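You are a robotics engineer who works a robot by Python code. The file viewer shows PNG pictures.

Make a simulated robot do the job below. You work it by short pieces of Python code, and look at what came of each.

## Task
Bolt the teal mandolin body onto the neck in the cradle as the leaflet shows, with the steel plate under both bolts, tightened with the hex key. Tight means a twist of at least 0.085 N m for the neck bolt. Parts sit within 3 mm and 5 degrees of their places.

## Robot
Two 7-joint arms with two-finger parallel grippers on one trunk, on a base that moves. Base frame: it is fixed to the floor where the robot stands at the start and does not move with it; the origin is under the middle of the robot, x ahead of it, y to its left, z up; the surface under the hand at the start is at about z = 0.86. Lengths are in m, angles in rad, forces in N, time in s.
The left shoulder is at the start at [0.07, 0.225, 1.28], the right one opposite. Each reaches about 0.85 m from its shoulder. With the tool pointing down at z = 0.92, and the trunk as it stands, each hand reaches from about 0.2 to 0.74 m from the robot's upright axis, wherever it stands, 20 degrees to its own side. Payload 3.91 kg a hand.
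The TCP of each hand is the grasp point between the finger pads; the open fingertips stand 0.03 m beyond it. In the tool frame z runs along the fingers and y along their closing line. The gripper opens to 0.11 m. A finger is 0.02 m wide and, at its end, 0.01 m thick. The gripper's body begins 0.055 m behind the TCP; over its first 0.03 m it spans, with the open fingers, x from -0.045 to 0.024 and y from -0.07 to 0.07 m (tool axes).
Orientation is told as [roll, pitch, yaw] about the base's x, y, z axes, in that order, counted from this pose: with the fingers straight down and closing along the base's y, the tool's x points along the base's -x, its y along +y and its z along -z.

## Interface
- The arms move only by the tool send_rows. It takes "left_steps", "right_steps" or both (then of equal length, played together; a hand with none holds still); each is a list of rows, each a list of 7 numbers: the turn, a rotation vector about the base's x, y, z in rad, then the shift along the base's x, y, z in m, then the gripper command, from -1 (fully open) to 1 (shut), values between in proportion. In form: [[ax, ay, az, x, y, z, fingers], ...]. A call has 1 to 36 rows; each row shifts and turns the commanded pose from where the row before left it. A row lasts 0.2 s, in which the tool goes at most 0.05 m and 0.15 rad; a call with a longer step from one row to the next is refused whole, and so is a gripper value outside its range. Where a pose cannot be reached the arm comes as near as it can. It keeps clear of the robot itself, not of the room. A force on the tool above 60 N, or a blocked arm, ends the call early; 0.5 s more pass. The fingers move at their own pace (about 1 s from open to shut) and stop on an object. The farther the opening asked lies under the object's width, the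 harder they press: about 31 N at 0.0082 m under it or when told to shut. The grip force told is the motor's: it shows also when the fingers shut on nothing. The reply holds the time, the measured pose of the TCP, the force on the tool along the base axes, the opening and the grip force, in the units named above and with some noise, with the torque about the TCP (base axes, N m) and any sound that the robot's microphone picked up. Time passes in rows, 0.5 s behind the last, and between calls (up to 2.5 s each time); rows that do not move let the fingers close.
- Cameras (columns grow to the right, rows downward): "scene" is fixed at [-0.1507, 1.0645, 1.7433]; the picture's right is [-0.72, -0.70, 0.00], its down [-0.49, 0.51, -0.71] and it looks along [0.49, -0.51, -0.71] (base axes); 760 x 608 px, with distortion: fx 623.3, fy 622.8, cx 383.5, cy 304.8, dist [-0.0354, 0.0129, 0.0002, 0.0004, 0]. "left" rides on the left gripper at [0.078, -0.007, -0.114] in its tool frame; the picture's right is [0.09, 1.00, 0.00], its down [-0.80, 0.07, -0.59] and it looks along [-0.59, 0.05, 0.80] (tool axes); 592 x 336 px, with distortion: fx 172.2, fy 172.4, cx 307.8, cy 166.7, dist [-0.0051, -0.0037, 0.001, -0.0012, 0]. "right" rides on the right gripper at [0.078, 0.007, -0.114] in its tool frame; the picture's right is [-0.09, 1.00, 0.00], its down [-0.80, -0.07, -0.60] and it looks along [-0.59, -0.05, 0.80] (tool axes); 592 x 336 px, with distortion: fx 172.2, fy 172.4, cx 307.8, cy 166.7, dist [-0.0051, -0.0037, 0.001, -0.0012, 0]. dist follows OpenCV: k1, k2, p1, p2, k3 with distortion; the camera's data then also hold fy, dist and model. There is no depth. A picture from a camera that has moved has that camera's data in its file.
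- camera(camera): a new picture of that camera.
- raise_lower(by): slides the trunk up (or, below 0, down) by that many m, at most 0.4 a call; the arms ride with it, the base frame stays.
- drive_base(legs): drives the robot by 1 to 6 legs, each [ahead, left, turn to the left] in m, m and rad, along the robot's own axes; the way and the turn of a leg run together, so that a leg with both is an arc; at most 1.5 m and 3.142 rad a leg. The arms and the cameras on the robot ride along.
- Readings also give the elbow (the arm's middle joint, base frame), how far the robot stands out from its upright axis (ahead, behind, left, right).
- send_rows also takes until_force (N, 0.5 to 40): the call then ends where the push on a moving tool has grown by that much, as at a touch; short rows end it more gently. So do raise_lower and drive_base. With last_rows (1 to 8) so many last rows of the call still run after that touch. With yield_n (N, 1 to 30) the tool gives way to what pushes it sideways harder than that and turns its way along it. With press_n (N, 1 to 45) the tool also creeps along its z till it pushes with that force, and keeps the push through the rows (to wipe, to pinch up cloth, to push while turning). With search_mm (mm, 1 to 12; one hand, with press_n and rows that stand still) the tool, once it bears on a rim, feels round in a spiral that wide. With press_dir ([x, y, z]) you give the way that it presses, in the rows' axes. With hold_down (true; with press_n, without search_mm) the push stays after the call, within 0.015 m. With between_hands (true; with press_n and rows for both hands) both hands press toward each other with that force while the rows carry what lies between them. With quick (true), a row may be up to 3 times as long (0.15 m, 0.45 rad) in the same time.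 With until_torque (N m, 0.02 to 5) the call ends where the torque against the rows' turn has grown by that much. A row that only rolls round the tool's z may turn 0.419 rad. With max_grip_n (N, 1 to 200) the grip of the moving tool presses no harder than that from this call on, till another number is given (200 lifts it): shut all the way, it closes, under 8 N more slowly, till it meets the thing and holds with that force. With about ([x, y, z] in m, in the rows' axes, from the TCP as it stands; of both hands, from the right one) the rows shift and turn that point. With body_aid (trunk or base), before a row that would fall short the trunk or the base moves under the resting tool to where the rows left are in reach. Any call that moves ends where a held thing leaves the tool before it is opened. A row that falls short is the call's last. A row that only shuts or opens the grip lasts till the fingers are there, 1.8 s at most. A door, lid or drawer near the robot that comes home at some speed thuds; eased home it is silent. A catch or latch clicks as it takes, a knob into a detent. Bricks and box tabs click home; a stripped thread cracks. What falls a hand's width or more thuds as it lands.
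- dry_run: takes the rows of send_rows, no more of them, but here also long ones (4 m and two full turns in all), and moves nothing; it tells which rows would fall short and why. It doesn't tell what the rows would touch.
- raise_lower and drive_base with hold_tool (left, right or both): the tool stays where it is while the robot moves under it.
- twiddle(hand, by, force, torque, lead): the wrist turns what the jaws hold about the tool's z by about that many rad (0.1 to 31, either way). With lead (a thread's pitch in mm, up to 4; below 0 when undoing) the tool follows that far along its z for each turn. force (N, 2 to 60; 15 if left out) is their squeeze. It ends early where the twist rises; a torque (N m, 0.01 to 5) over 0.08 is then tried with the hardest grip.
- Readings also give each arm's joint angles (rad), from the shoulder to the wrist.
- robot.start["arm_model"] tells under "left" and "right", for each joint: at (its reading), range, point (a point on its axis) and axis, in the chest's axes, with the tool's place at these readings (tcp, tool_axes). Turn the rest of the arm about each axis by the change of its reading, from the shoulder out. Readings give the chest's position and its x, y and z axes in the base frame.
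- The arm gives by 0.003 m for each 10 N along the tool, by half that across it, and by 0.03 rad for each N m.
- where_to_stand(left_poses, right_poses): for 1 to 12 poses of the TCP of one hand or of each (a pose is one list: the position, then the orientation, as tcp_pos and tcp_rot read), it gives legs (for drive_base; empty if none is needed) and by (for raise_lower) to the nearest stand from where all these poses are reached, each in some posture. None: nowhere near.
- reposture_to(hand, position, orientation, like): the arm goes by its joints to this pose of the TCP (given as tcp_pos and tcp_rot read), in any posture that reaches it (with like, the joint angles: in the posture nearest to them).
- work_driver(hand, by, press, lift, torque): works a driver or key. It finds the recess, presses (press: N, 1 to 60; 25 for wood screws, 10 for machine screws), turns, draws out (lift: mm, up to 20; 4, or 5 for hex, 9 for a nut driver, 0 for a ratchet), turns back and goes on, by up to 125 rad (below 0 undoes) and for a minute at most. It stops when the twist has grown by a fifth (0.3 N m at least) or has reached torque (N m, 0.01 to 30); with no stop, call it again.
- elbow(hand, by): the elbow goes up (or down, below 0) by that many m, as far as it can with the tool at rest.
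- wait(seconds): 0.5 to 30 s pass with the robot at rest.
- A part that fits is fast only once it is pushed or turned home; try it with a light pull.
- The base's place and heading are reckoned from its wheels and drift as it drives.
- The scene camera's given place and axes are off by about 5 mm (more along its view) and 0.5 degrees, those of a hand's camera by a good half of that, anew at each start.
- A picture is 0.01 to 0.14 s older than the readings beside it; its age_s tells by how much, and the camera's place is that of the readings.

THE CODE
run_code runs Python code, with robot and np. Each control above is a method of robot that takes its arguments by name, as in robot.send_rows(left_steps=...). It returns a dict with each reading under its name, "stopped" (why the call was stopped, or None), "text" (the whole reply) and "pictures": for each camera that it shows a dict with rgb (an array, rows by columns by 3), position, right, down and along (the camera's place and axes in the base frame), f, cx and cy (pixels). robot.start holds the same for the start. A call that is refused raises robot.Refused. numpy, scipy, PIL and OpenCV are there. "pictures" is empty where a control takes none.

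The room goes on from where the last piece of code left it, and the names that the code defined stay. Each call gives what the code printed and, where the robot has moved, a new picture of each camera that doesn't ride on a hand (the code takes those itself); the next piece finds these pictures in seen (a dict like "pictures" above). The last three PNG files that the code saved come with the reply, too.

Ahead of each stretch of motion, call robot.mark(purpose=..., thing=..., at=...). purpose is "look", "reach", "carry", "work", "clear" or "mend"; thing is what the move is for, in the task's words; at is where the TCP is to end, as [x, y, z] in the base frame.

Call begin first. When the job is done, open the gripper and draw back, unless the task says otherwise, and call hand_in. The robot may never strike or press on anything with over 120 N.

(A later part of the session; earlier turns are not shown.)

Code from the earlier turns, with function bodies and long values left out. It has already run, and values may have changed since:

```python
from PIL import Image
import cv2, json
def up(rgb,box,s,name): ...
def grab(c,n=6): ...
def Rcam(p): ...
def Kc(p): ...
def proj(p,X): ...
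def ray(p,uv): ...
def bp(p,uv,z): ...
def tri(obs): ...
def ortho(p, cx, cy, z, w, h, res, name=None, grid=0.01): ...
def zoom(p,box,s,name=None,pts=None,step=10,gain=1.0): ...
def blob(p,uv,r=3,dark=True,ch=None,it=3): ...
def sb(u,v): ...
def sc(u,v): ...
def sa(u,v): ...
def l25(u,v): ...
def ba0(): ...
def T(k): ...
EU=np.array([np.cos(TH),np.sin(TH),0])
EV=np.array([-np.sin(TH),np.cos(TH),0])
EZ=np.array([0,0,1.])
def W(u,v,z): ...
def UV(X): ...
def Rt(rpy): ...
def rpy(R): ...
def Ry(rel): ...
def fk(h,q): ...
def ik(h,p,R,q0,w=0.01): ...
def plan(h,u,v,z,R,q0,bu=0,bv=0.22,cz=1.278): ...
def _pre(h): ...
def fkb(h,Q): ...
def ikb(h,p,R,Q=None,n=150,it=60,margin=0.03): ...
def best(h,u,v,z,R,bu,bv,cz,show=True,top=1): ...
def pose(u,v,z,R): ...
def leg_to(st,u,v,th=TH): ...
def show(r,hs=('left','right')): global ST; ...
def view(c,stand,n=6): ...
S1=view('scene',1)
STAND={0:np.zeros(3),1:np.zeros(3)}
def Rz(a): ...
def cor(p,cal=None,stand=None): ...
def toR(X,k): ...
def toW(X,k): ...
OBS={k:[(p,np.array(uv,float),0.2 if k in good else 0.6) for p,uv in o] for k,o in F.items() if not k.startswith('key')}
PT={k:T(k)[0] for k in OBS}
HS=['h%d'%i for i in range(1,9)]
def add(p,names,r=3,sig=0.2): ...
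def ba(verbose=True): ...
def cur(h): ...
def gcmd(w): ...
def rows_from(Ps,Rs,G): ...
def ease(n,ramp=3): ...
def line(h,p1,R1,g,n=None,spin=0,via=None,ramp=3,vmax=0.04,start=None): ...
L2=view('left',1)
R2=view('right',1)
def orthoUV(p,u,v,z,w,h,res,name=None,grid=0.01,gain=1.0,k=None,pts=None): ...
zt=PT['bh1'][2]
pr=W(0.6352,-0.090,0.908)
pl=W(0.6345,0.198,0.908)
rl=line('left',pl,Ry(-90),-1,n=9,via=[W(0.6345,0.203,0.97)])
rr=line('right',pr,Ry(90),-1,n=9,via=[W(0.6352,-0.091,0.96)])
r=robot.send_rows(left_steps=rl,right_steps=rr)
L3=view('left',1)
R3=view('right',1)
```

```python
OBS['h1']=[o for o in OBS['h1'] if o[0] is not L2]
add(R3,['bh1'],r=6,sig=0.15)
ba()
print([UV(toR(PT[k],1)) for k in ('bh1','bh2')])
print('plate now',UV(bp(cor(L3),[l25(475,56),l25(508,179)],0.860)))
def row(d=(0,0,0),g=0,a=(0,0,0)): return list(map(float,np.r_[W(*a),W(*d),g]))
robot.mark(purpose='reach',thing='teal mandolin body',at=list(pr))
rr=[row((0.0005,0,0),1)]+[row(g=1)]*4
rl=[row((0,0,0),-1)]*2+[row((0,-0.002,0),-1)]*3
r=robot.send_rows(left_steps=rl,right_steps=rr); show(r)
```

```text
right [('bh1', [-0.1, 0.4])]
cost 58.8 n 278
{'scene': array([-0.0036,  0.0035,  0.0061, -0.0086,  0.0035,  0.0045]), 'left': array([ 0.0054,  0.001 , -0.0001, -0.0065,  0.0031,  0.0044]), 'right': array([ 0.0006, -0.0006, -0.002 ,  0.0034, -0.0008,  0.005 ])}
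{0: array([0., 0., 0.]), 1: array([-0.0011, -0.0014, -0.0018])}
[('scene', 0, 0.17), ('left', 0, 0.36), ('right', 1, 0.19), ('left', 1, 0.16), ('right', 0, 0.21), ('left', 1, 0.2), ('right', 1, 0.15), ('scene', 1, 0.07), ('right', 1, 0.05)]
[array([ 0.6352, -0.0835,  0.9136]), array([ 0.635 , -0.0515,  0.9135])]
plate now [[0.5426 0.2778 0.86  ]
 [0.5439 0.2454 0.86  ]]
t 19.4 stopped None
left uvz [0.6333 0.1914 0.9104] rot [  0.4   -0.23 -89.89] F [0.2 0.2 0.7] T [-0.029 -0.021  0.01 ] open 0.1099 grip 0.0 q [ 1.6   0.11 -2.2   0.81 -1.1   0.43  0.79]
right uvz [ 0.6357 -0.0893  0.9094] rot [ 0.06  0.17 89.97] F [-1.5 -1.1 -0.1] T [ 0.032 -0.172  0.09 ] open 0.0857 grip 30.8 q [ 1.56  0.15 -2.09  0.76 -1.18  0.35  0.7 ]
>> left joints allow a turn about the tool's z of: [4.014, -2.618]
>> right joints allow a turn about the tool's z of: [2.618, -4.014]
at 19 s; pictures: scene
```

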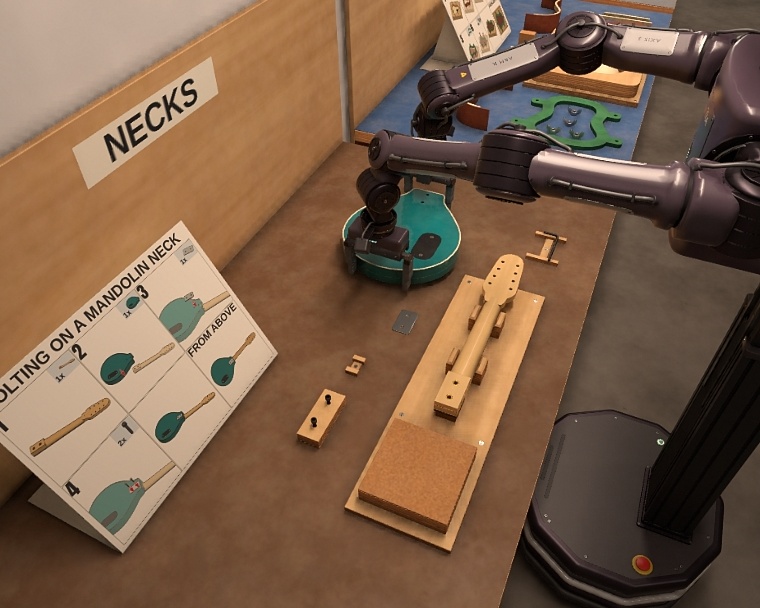

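```python
robot.mark(purpose='carry',thing='teal mandolin body',at=list(W(0.392,0.402,0.937)))
def mid(): return [float(x) for x in (cur('left')[0]-cur('right')[0])/2]
r=robot.send_rows(left_steps=[row(g=-1)]*5,right_steps=[row(g=1)]*5,between_hands=True,press_n=20,about=mid()); show(r)
```

```text
t 20.6 stopped None
left uvz [0.6344 0.1904 0.9099] rot [  0.34   0.63 -89.54] F [-1.4 19.2  0. ] T [-0.039  0.153  0.14 ] open 0.1099 grip 0.5 q [ 1.6   0.09 -2.21  0.78 -1.11  0.44  0.79]
right uvz [ 0.6355 -0.0883  0.9097] rot [-0.11  1.15 89.85] F [ -1.9 -19.    0.2] T [ 0.047 -0.53   0.22 ] open 0.086 grip 30.5 q [ 1.56  0.13 -2.1   0.75 -1.19  0.35  0.7 ]
>> left joints allow a turn about the tool's z of: [4.014, -2.618]
>> right joints allow a turn about the tool's z of: [2.618, -4.014]
at 21 s; pictures: scene
```

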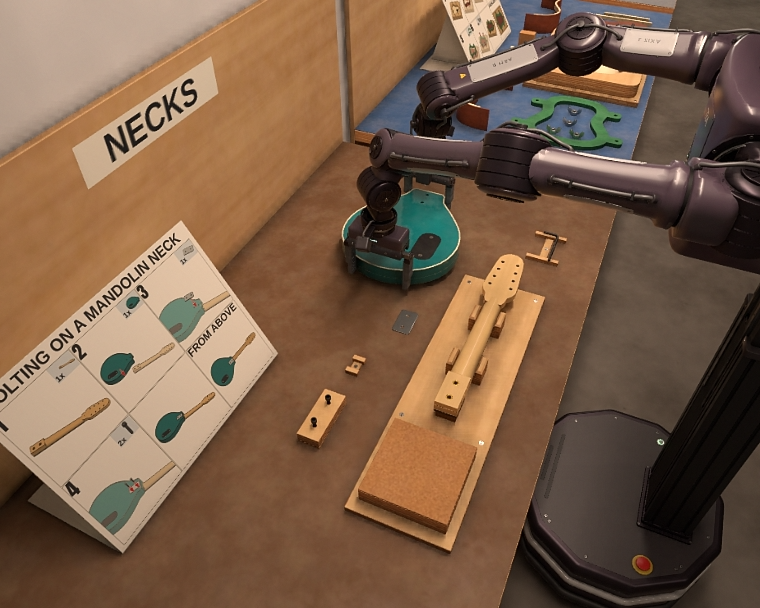

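```python
def both(d,n,ramp=2,**kw):
    s=np.diff(ease(n,ramp)); d=np.array(d,float)
    return robot.send_rows(left_steps=[row(d*k,-1) for k in s],right_steps=[row(d*k,1) for k in s],**kw)
L4=view('left',1,3);R4=view('right',1,3)
r=both((0,0,0.015),4,between_hands=True,press_n=22,about=mid()); show(r)
S5=view('scene',1);L5=view('left',1,3);R5=view('right',1,3)
Image.fromarray(np.vstack([zoom(L4,(210,110,400,200),6),zoom(L5,(210,110,400,200),6)])).save('l.png')
Image.fromarray(np.vstack([zoom(R4,(210,110,400,200),6),zoom(R5,(210,110,400,200),6)])).save('r.png')
```

```text
t 21.8 stopped None
left uvz [0.635  0.1909 0.9216] rot [  0.06   0.74 -89.6 ] F [-0.1 22.8 -4.9] T [-0.035 -0.008 -0.16 ] open 0.1099 grip 0.8 q [ 1.62  0.1  -2.19  0.81 -1.13  0.44  0.79]
right uvz [ 0.636  -0.0879  0.9207] rot [ 0.11  1.38 89.74] F [  0.4 -23.   -5.2] T [-0.085 -0.     0.16 ] open 0.0859 grip 31.0 q [ 1.58  0.15 -2.08  0.78 -1.22  0.34  0.71]
>> left joints allow a turn about the tool's z of: [4.014, -2.618]
>> right joints allow a turn about the tool's z of: [2.618, -4.014]
at 22 s; pictures: scene, l.png, r.png
```

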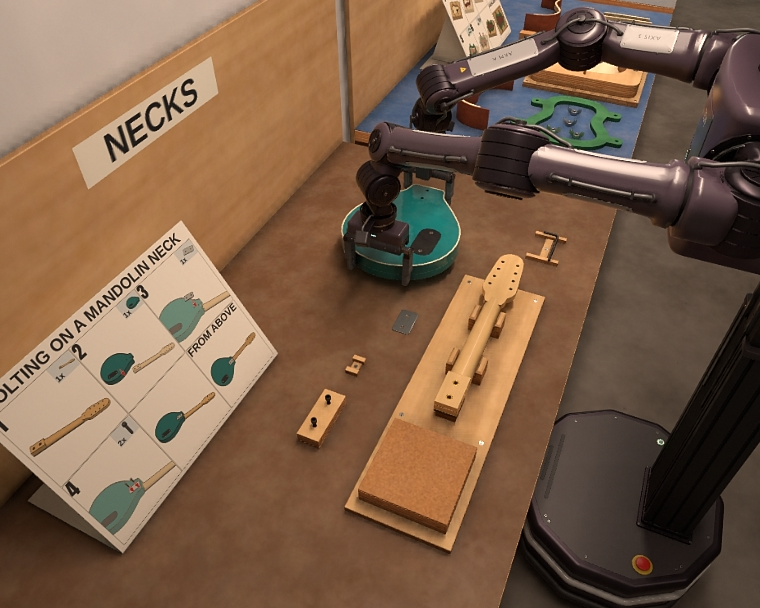

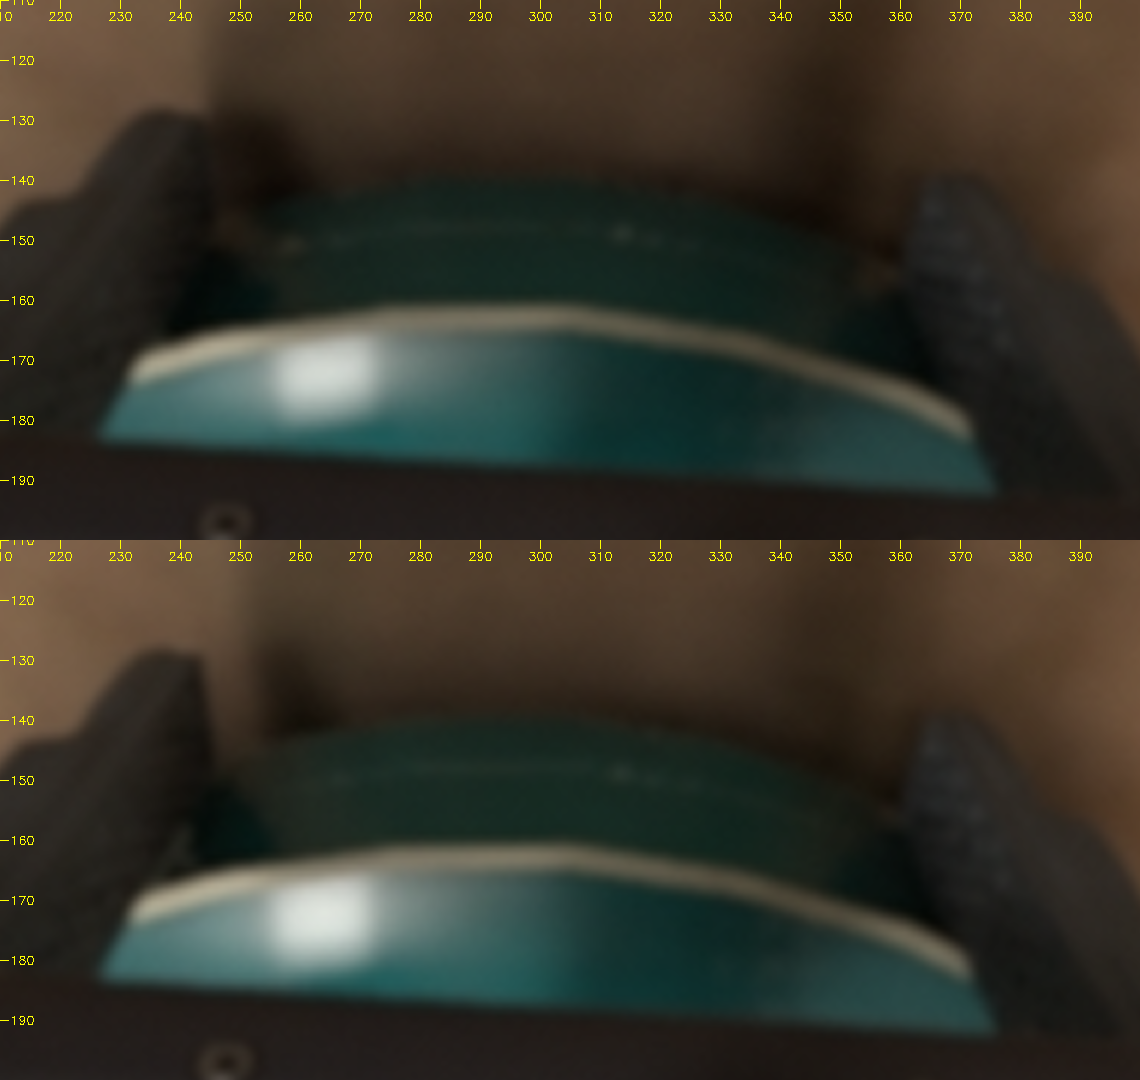

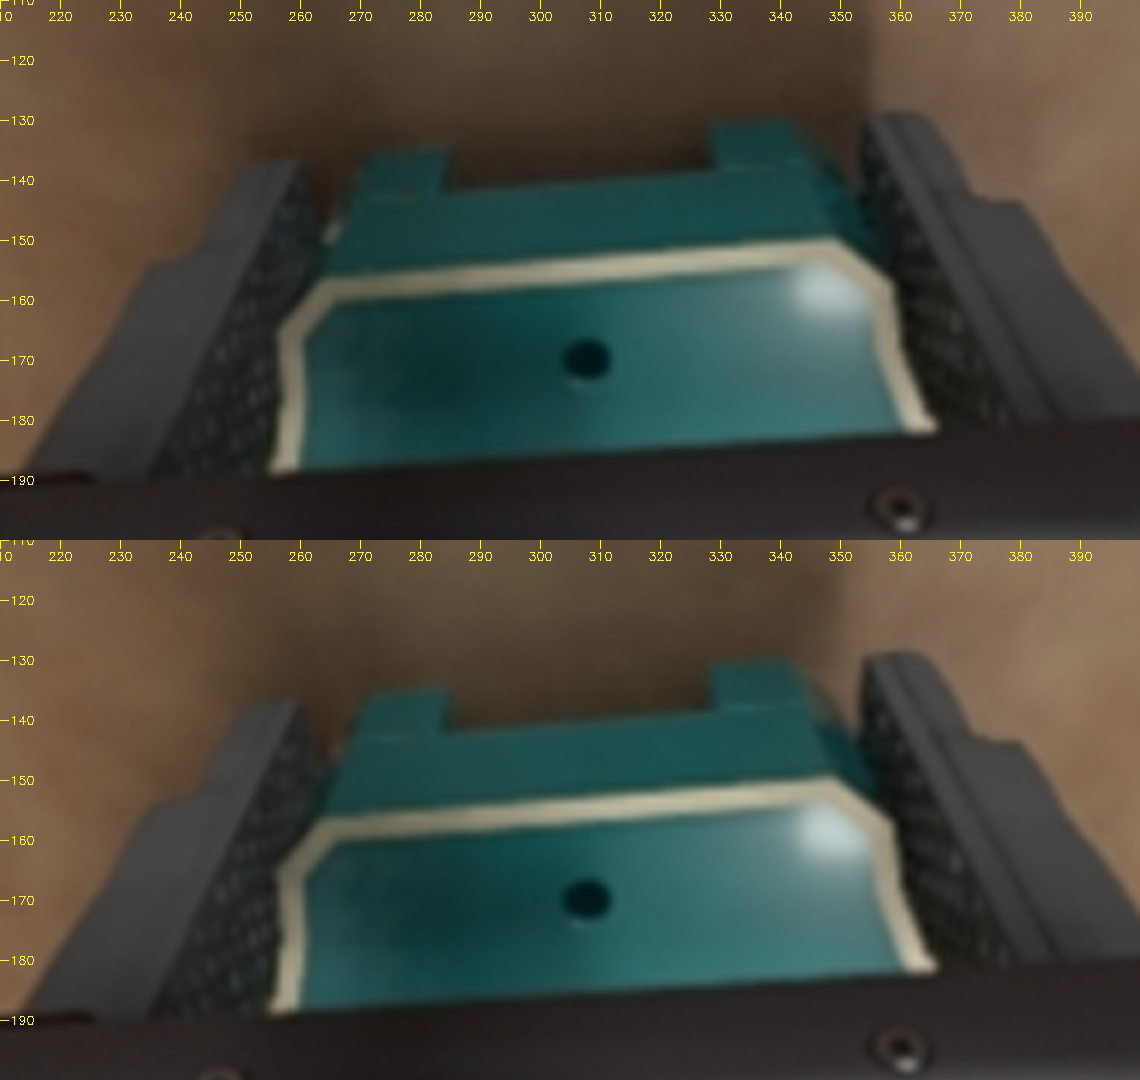

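```python
def both_path(dl,a=(0,0,0),n=12,via=None,ramp=3,**kw):
    C=[np.zeros(3)]+[np.array(v,float) for v in (via or [])]+[np.array(dl,float)]
    def bez(t):
        Q=np.array(C)
        while len(Q)>1: Q=Q[:-1]*(1-t)+Q[1:]*t
        return Q[0]
    s=ease(n,ramp); Ps=np.array([bez(t) for t in s]); D=np.diff(Ps,axis=0); A=np.diff(s)[:,None]*np.array(a,float)
    L=[row(d,-1,x) for d,x in zip(D,A)]; R=[row(d,1,x) for d,x in zip(D,A)]
    return L,R
L,R=both_path((-0.26,0.06,0.058),a=(0,np.radians(-1.1),0),n=16,via=[(0,0,0.075),(-0.06,0.02,0.06)])
print(robot.dry_run(left_steps=L,right_steps=R)['text'])
r=robot.send_rows(left_steps=L,right_steps=R,between_hands=True,press_n=22,about=mid()); show(r)
S6=view('scene',1);L6=view('left',1,3);R6=view('right',1,3)
up(L6['rgb'],(0,0,592,336),2.5,'l.png');up(R6['rgb'],(0,0,592,336),2.5,'r.png')
```

```text
every row is in reach
t 25.5 stopped None
left uvz [0.3725 0.2502 0.9802] rot [  0.92   0.57 -89.48] F [ 0.5 22.2 -5. ] T [ 0.019 -0.007  0.21 ] open 0.1099 grip 0.3 q [ 1.83  0.9  -1.99  2.22 -1.31 -0.03  1.29]
right uvz [ 0.3742 -0.0268  0.9786] rot [-0.57  1.09 89.91] F [ -0.9 -21.6  -5.5] T [-0.011  0.057 -0.05 ] open 0.0859 grip 30.6 q [ 1.65  0.53 -1.78  2.08 -1.41 -0.04  1.55]
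>> left joints allow a turn about the tool's z of: [4.363, -1.745]
>> right joints allow a turn about the tool's z of: [1.396, -4.712]
at 25 s; pictures: scene, l.png, r.png
```

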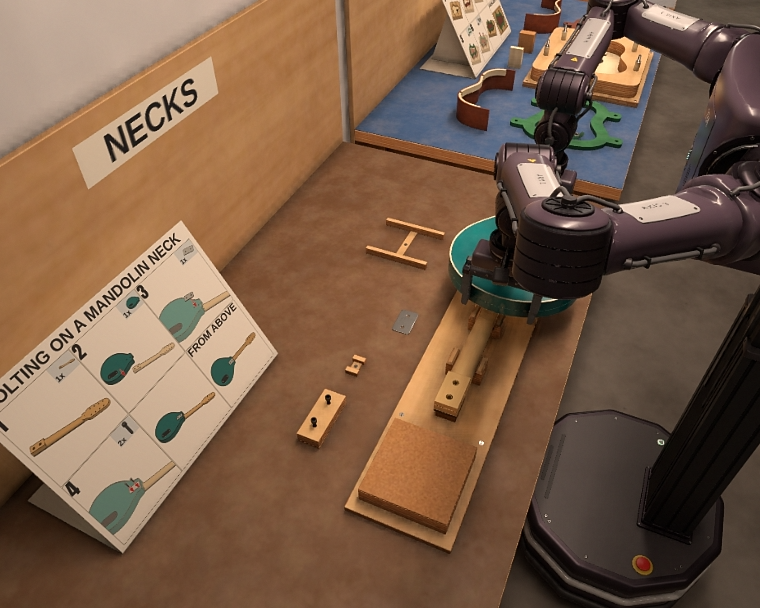

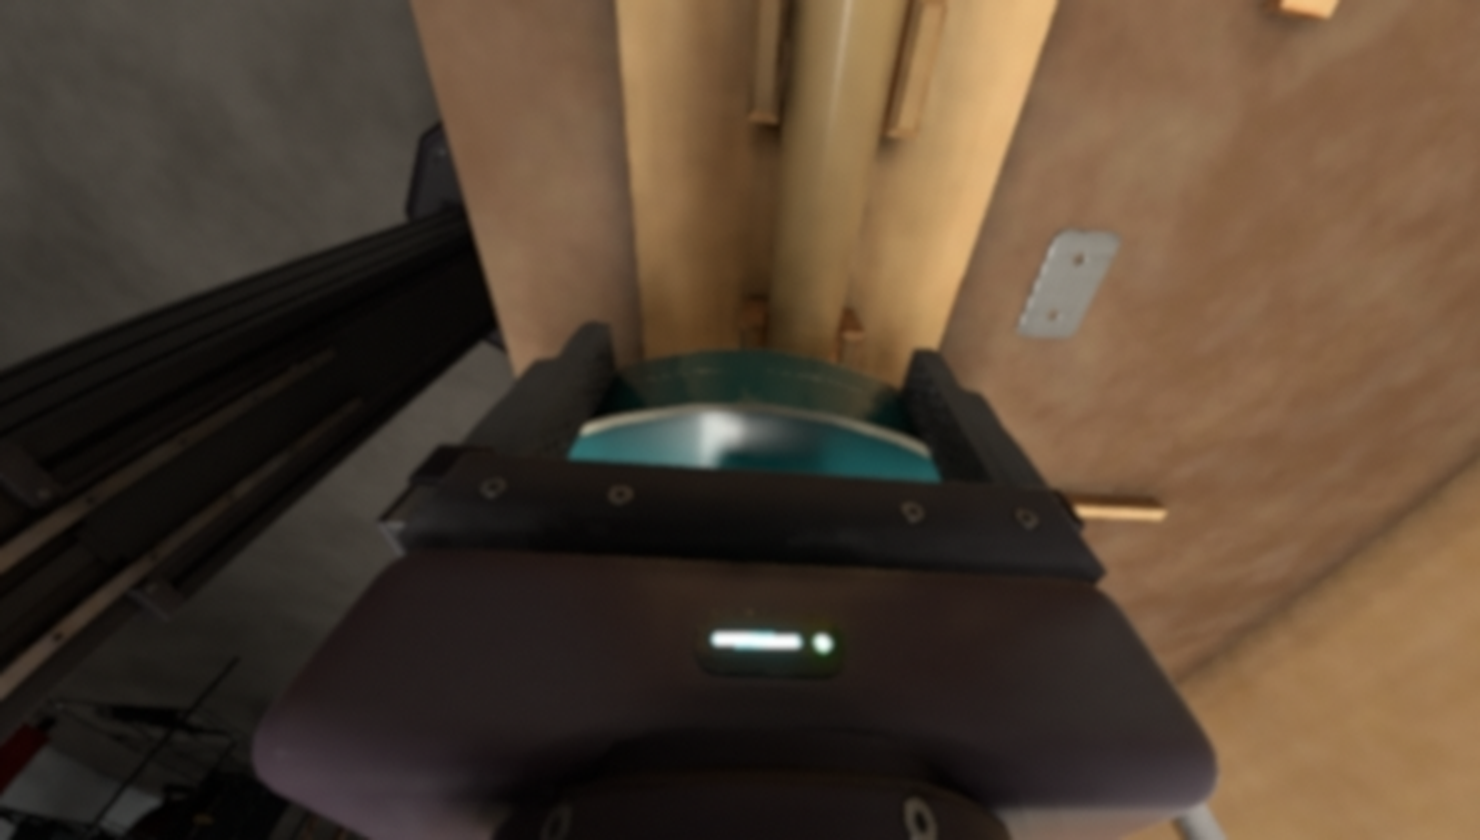

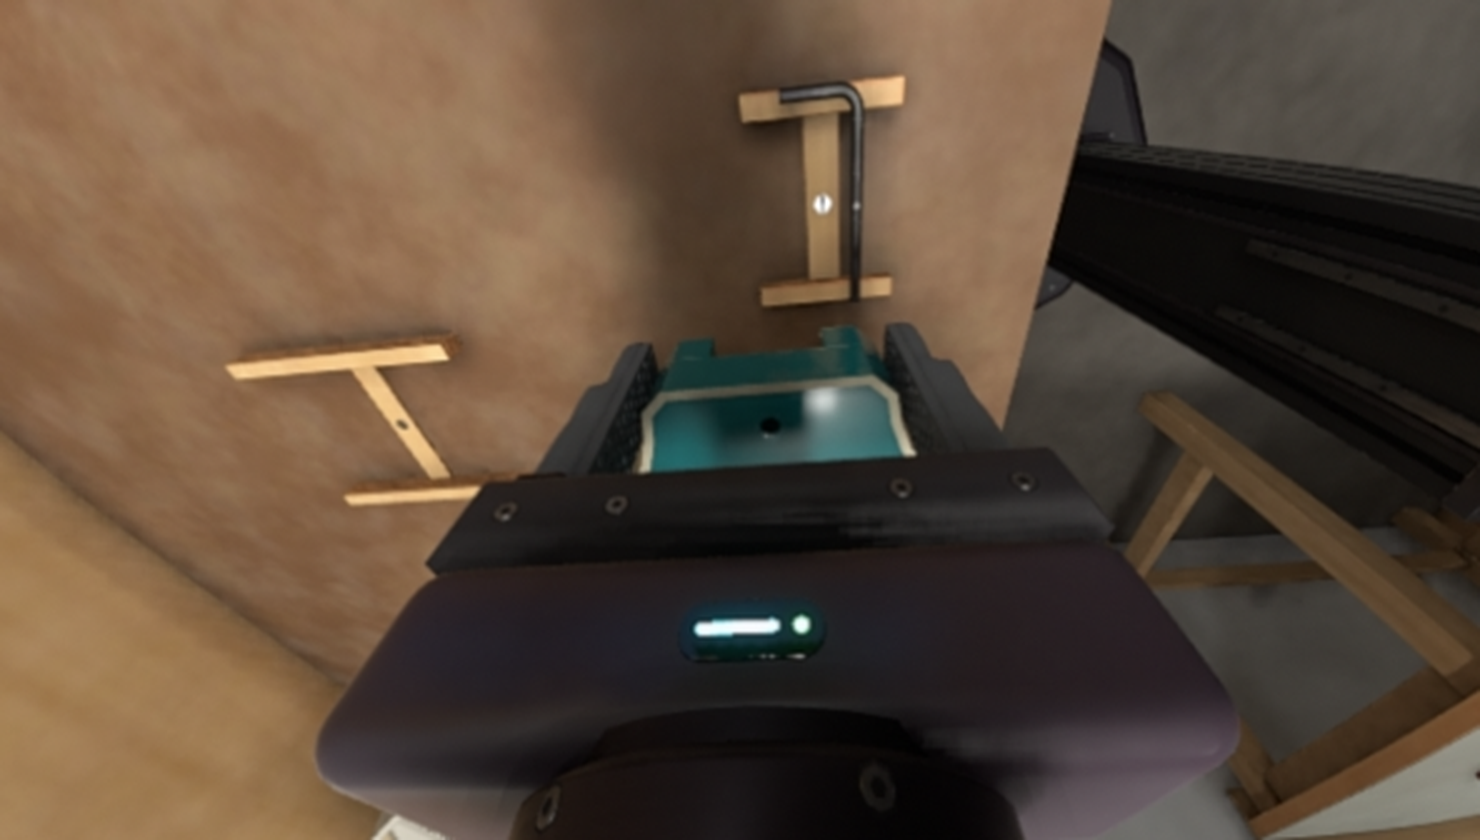

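```python
f=UV(bp(cor(R6),[l25(1150,400),l25(1130,560)],0)); print('easel foot',f)
assert f[:,0].max()<-0.45
lg=leg_to(ST['robot x, y, heading'],0.02,0.52); print(lg)
r=robot.drive_base(legs=[lg]); show(r); print(UV(np.r_[r['robot x, y, heading'][:2],0]),r['robot x, y, heading'])
STAND[2]=STAND[1].copy()
S7=view('scene',2);L7=view('left',2);R7=view('right',2)
up(L7['rgb'],(0,0,592,336),2.5,'l.png');up(R7['rgb'],(0,0,592,336),2.5,'r.png')
```

```text
easel foot [[-0.702   0.696   0.    ]
 [-0.9459  1.4908  0.    ]]
[0.022153292223186297, 0.4645029230565118, -0.005207503341162434]
t 28.6 stopped None
left uvz [0.3904 0.6986 0.9808] rot [  0.92   0.86 -89.54] F [ 0.8 22.  -5. ] T [ 0.037 -0.014  0.13 ] open 0.1099 grip 0.7 q [ 1.83  0.89 -1.99  2.22 -1.31 -0.03  1.3 ]
right uvz [0.3929 0.4214 0.9779] rot [-0.57  1.09 89.91] F [ -0.2 -22.1  -5.5] T [-0.172  0.054 -0.03 ] open 0.0859 grip 30.2 q [ 1.66  0.53 -1.78  2.08 -1.41 -0.04  1.55]
[0.0177 0.503  0.    ] [-0.1596, 0.4773, 0.365]
at 29 s; pictures: scene, l.png, r.png
```

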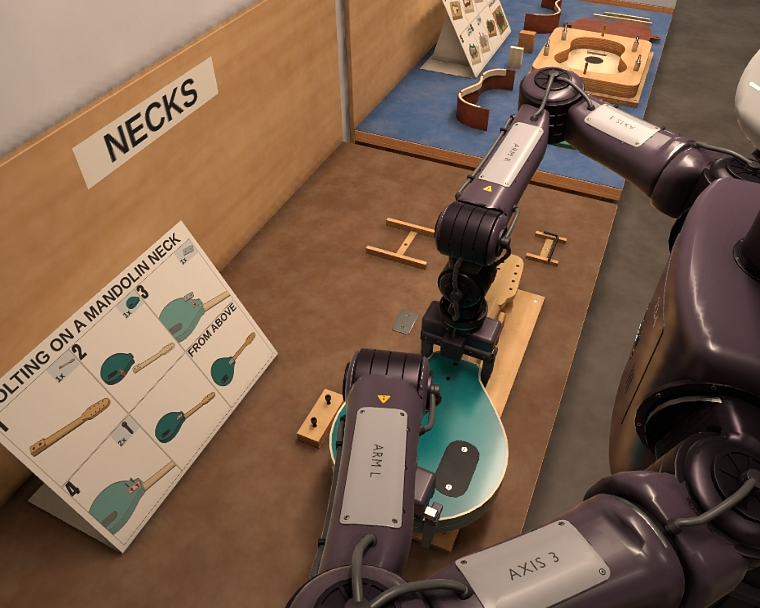

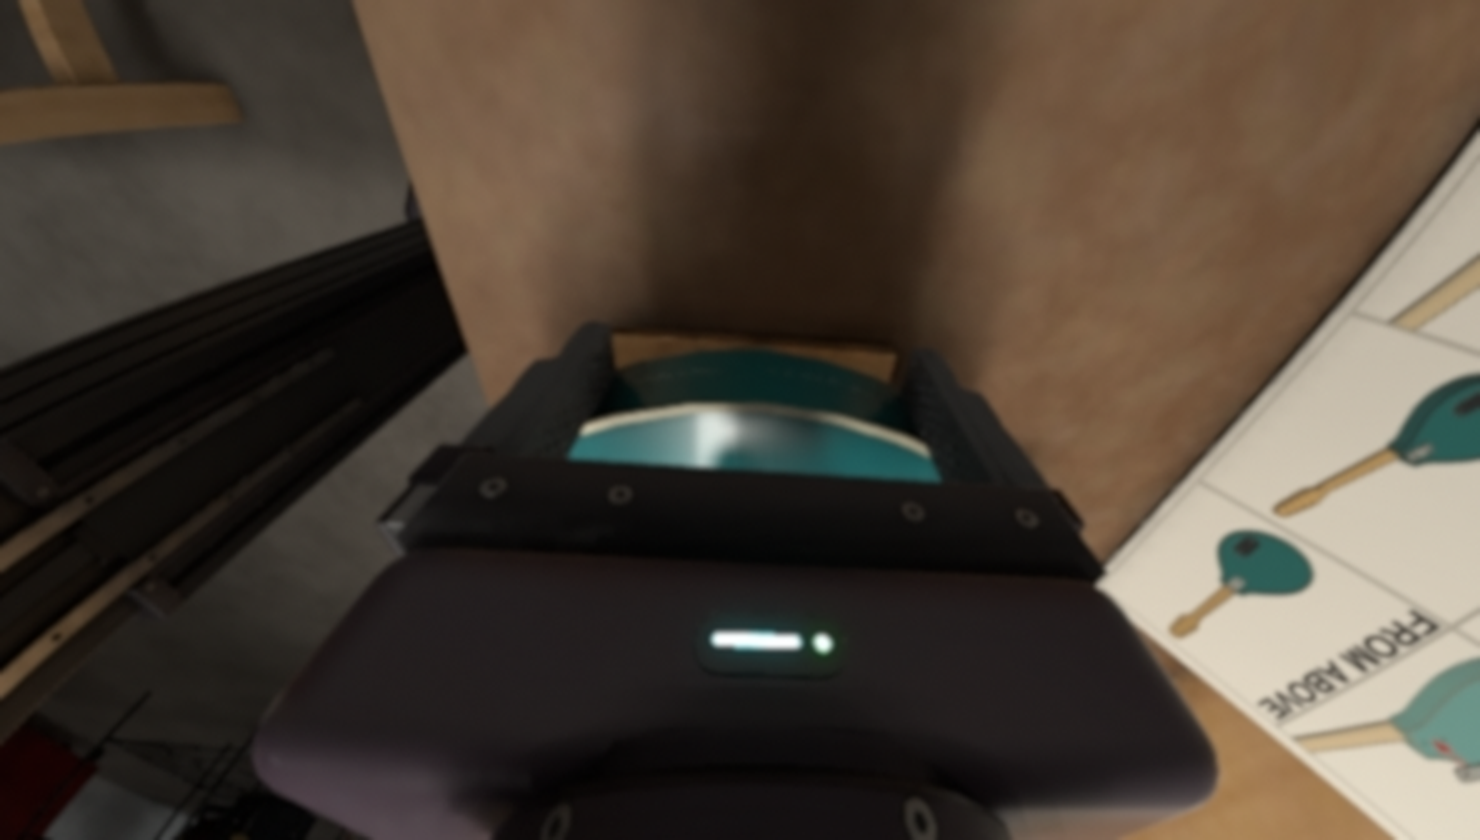

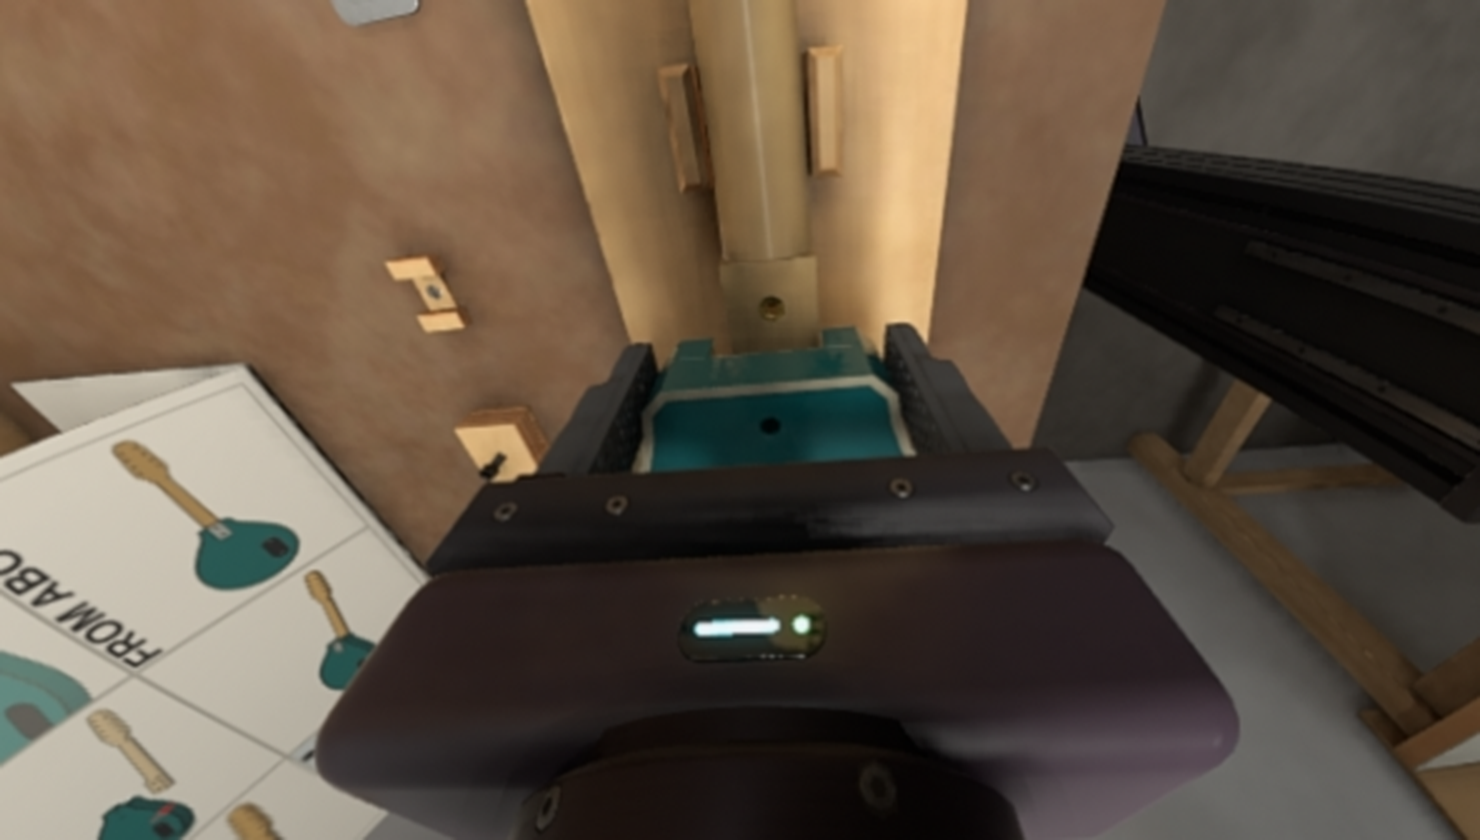

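```python
zoom(R7,(255,90,365,190),11,'a.png',gain=1.5,pts=proj(cor(R7),[PT[k] for k in ('n_far','heel1','heel2')]))
zoom(S7,(400,340,520,540),6,'b.png',gain=1.3)
zoom(R7,(140,90,240,200),9,'c.png',pts=proj(cor(R7),[PT[k] for k in ('scrRest','b1','blk1','blk2')]))
print(STAND)
```

```text
{0: array([0., 0., 0.]), 1: array([-0.0011, -0.0014, -0.0018]), 2: array([-0.0011, -0.0014, -0.0018])}
at 29 s; pictures: a.png, b.png, c.png
```

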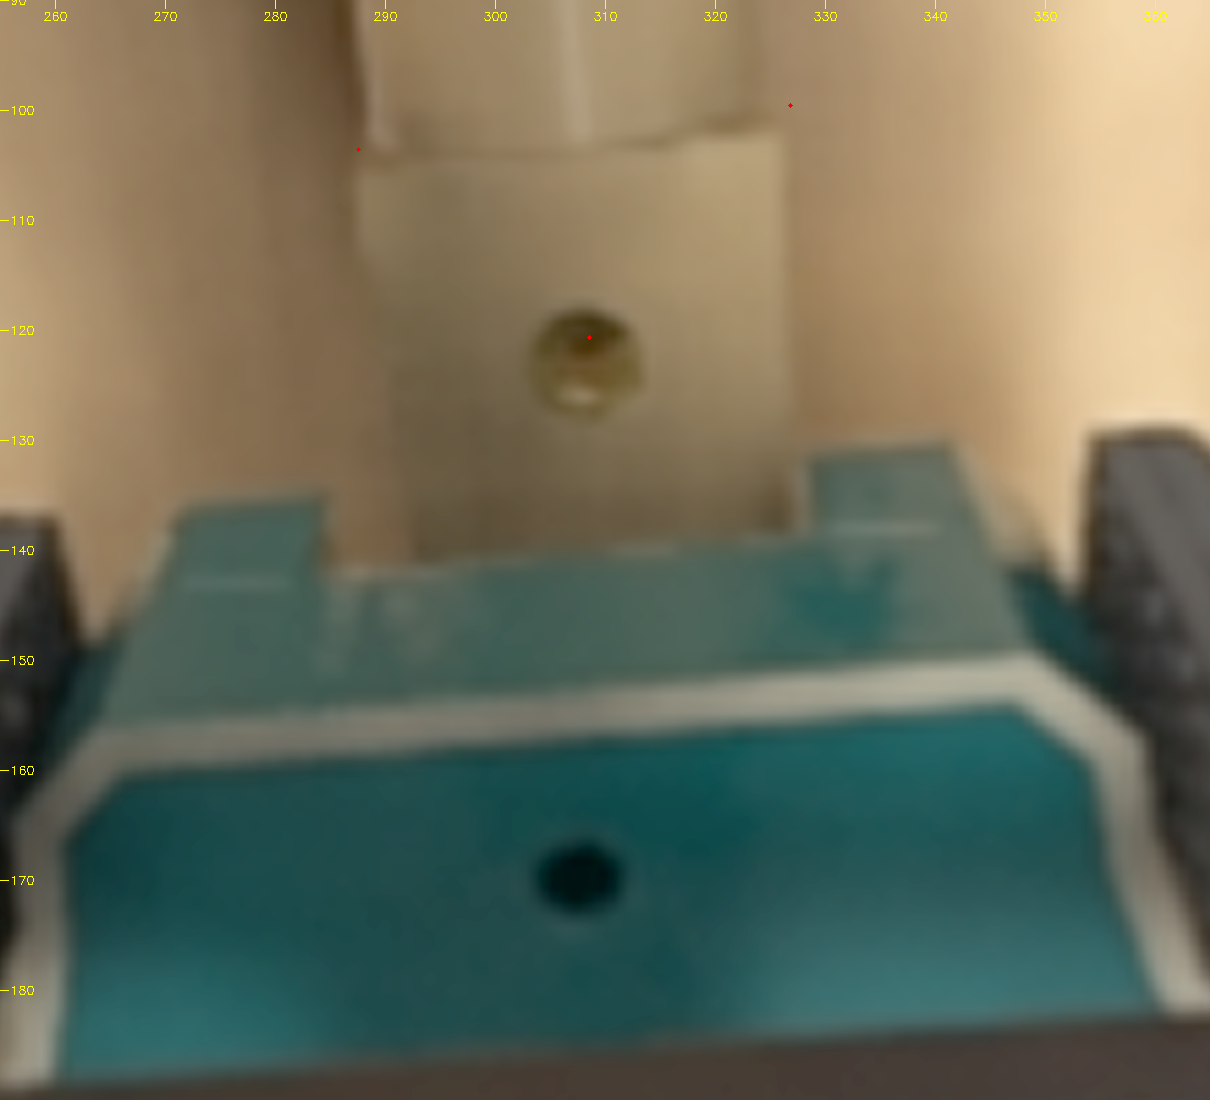

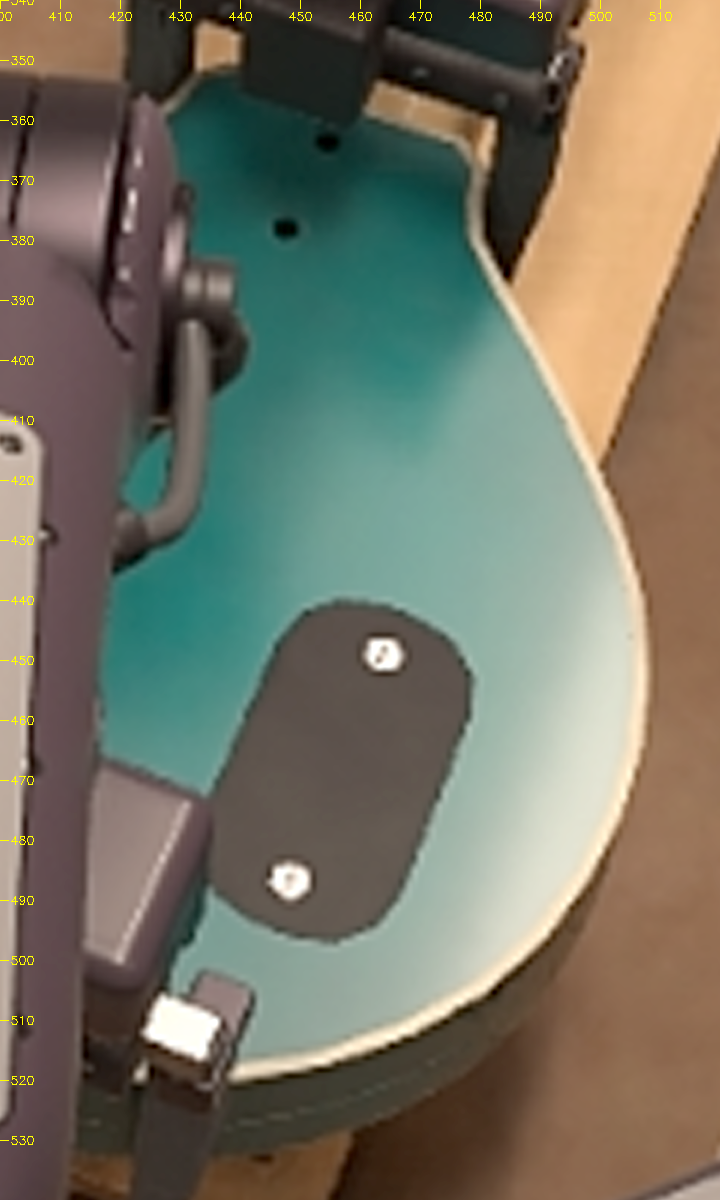

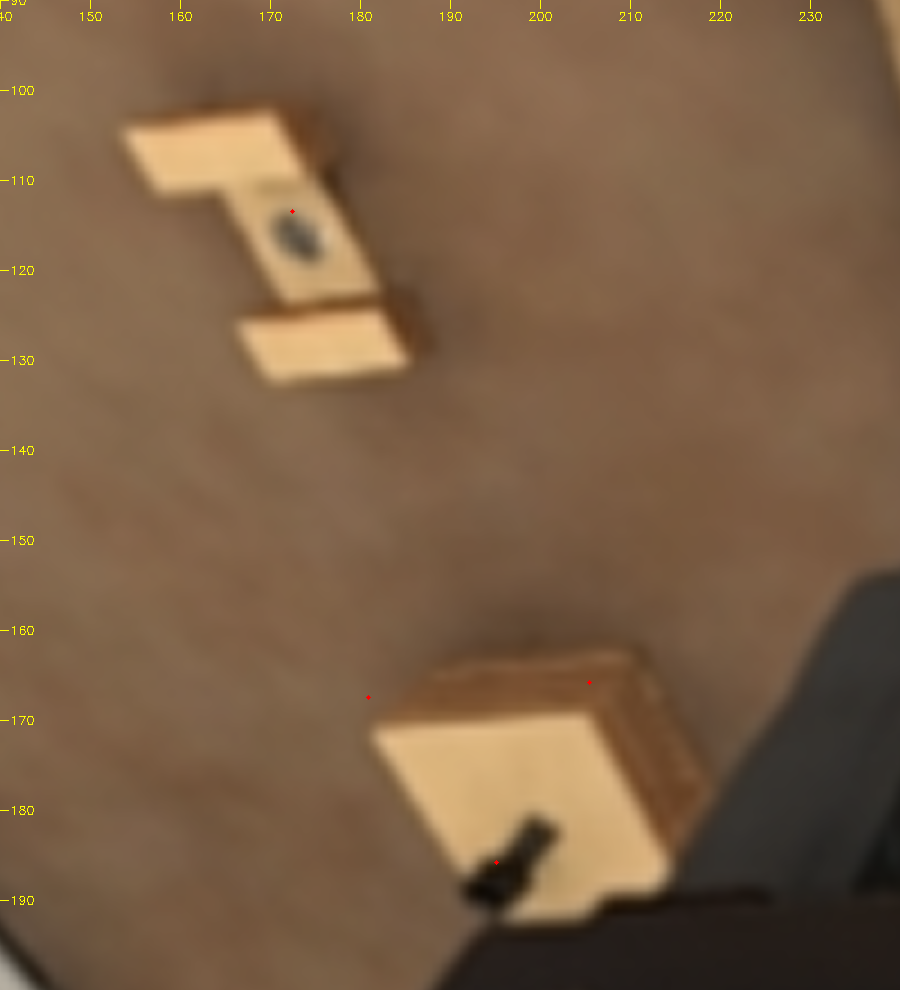

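```python
def ob(k,p,uv,s=0.3): OBS[k]=[o for o in OBS.get(k,[]) if o[0] is not p]+[(p,np.array(uv,float),s)]
ob('n_far',R7,(308.2,123.2),0.25); ob('heel1',R7,(287.3,105.6),0.5); ob('heel2',R7,(326.2,102.0),0.5)
ob('scrRest',R7,(172.9,116.3),0.3); ob('blk1',R7,(181,171.2),0.5); ob('blk2',R7,(205.6,169.1),0.5); ob('b1',R7,(194.6,188.5),0.7)
ob('scrKey',R6,blob(R6,l25(822,204),5,dark=False,ch=2),0.25)
ba()
for k in ['n_far','n_near','heel1','heel2','heel3','heel4','cork1','b1','b2']: print(k,UV(toR(PT[k],2)))
zoom(R3,(255,120,365,190),11,'a.png',gain=1.5)
zoom(R2,(270,100,350,160),14,'b.png',gain=1.5)
zoom(L7,(230,120,380,190),8,'c.png',gain=1.8,pts=proj(cor(L7),[PT['brd1']]))
```

```text
cost 64.3 n 297
{'scene': array([-0.0024,  0.002 ,  0.0063, -0.0077,  0.0047,  0.0026]), 'left': array([ 0.005 ,  0.0004, -0.0003, -0.0041,  0.0025,  0.0031]), 'right': array([ 0.0007, -0.0009, -0.0017,  0.0034, -0.0007,  0.0035])}
{0: array([0., 0., 0.]), 1: array([-0.0007, -0.0016, -0.0014]), 2: array([-0.0023, -0.0031, -0.0057])}
[('scene', 0, 0.17), ('left', 0, 0.39), ('right', 1, 0.17), ('left', 1, 0.17), ('right', 2, 0.2), ('right', 0, 0.22), ('left', 1, 0.2), ('right', 1, 0.3), ('right', 1, 0.12), ('scene', 1, 0.06), ('right', 1, 0.05)]
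n_far [0.3927 0.4129 0.9166]
n_near [0.3925 0.445  0.9165]
heel1 [0.4125 0.3929 0.9156]
heel2 [0.3726 0.3923 0.9165]
heel3 [0.3724 0.4614 0.9168]
heel4 [0.4115 0.4618 0.9167]
cork1 [0.4614 0.5076 0.8999]
b1 [0.5811 0.5128 0.8958]
b2 [0.5807 0.5624 0.8944]
at 29 s; pictures: a.png, b.png, c.png
```

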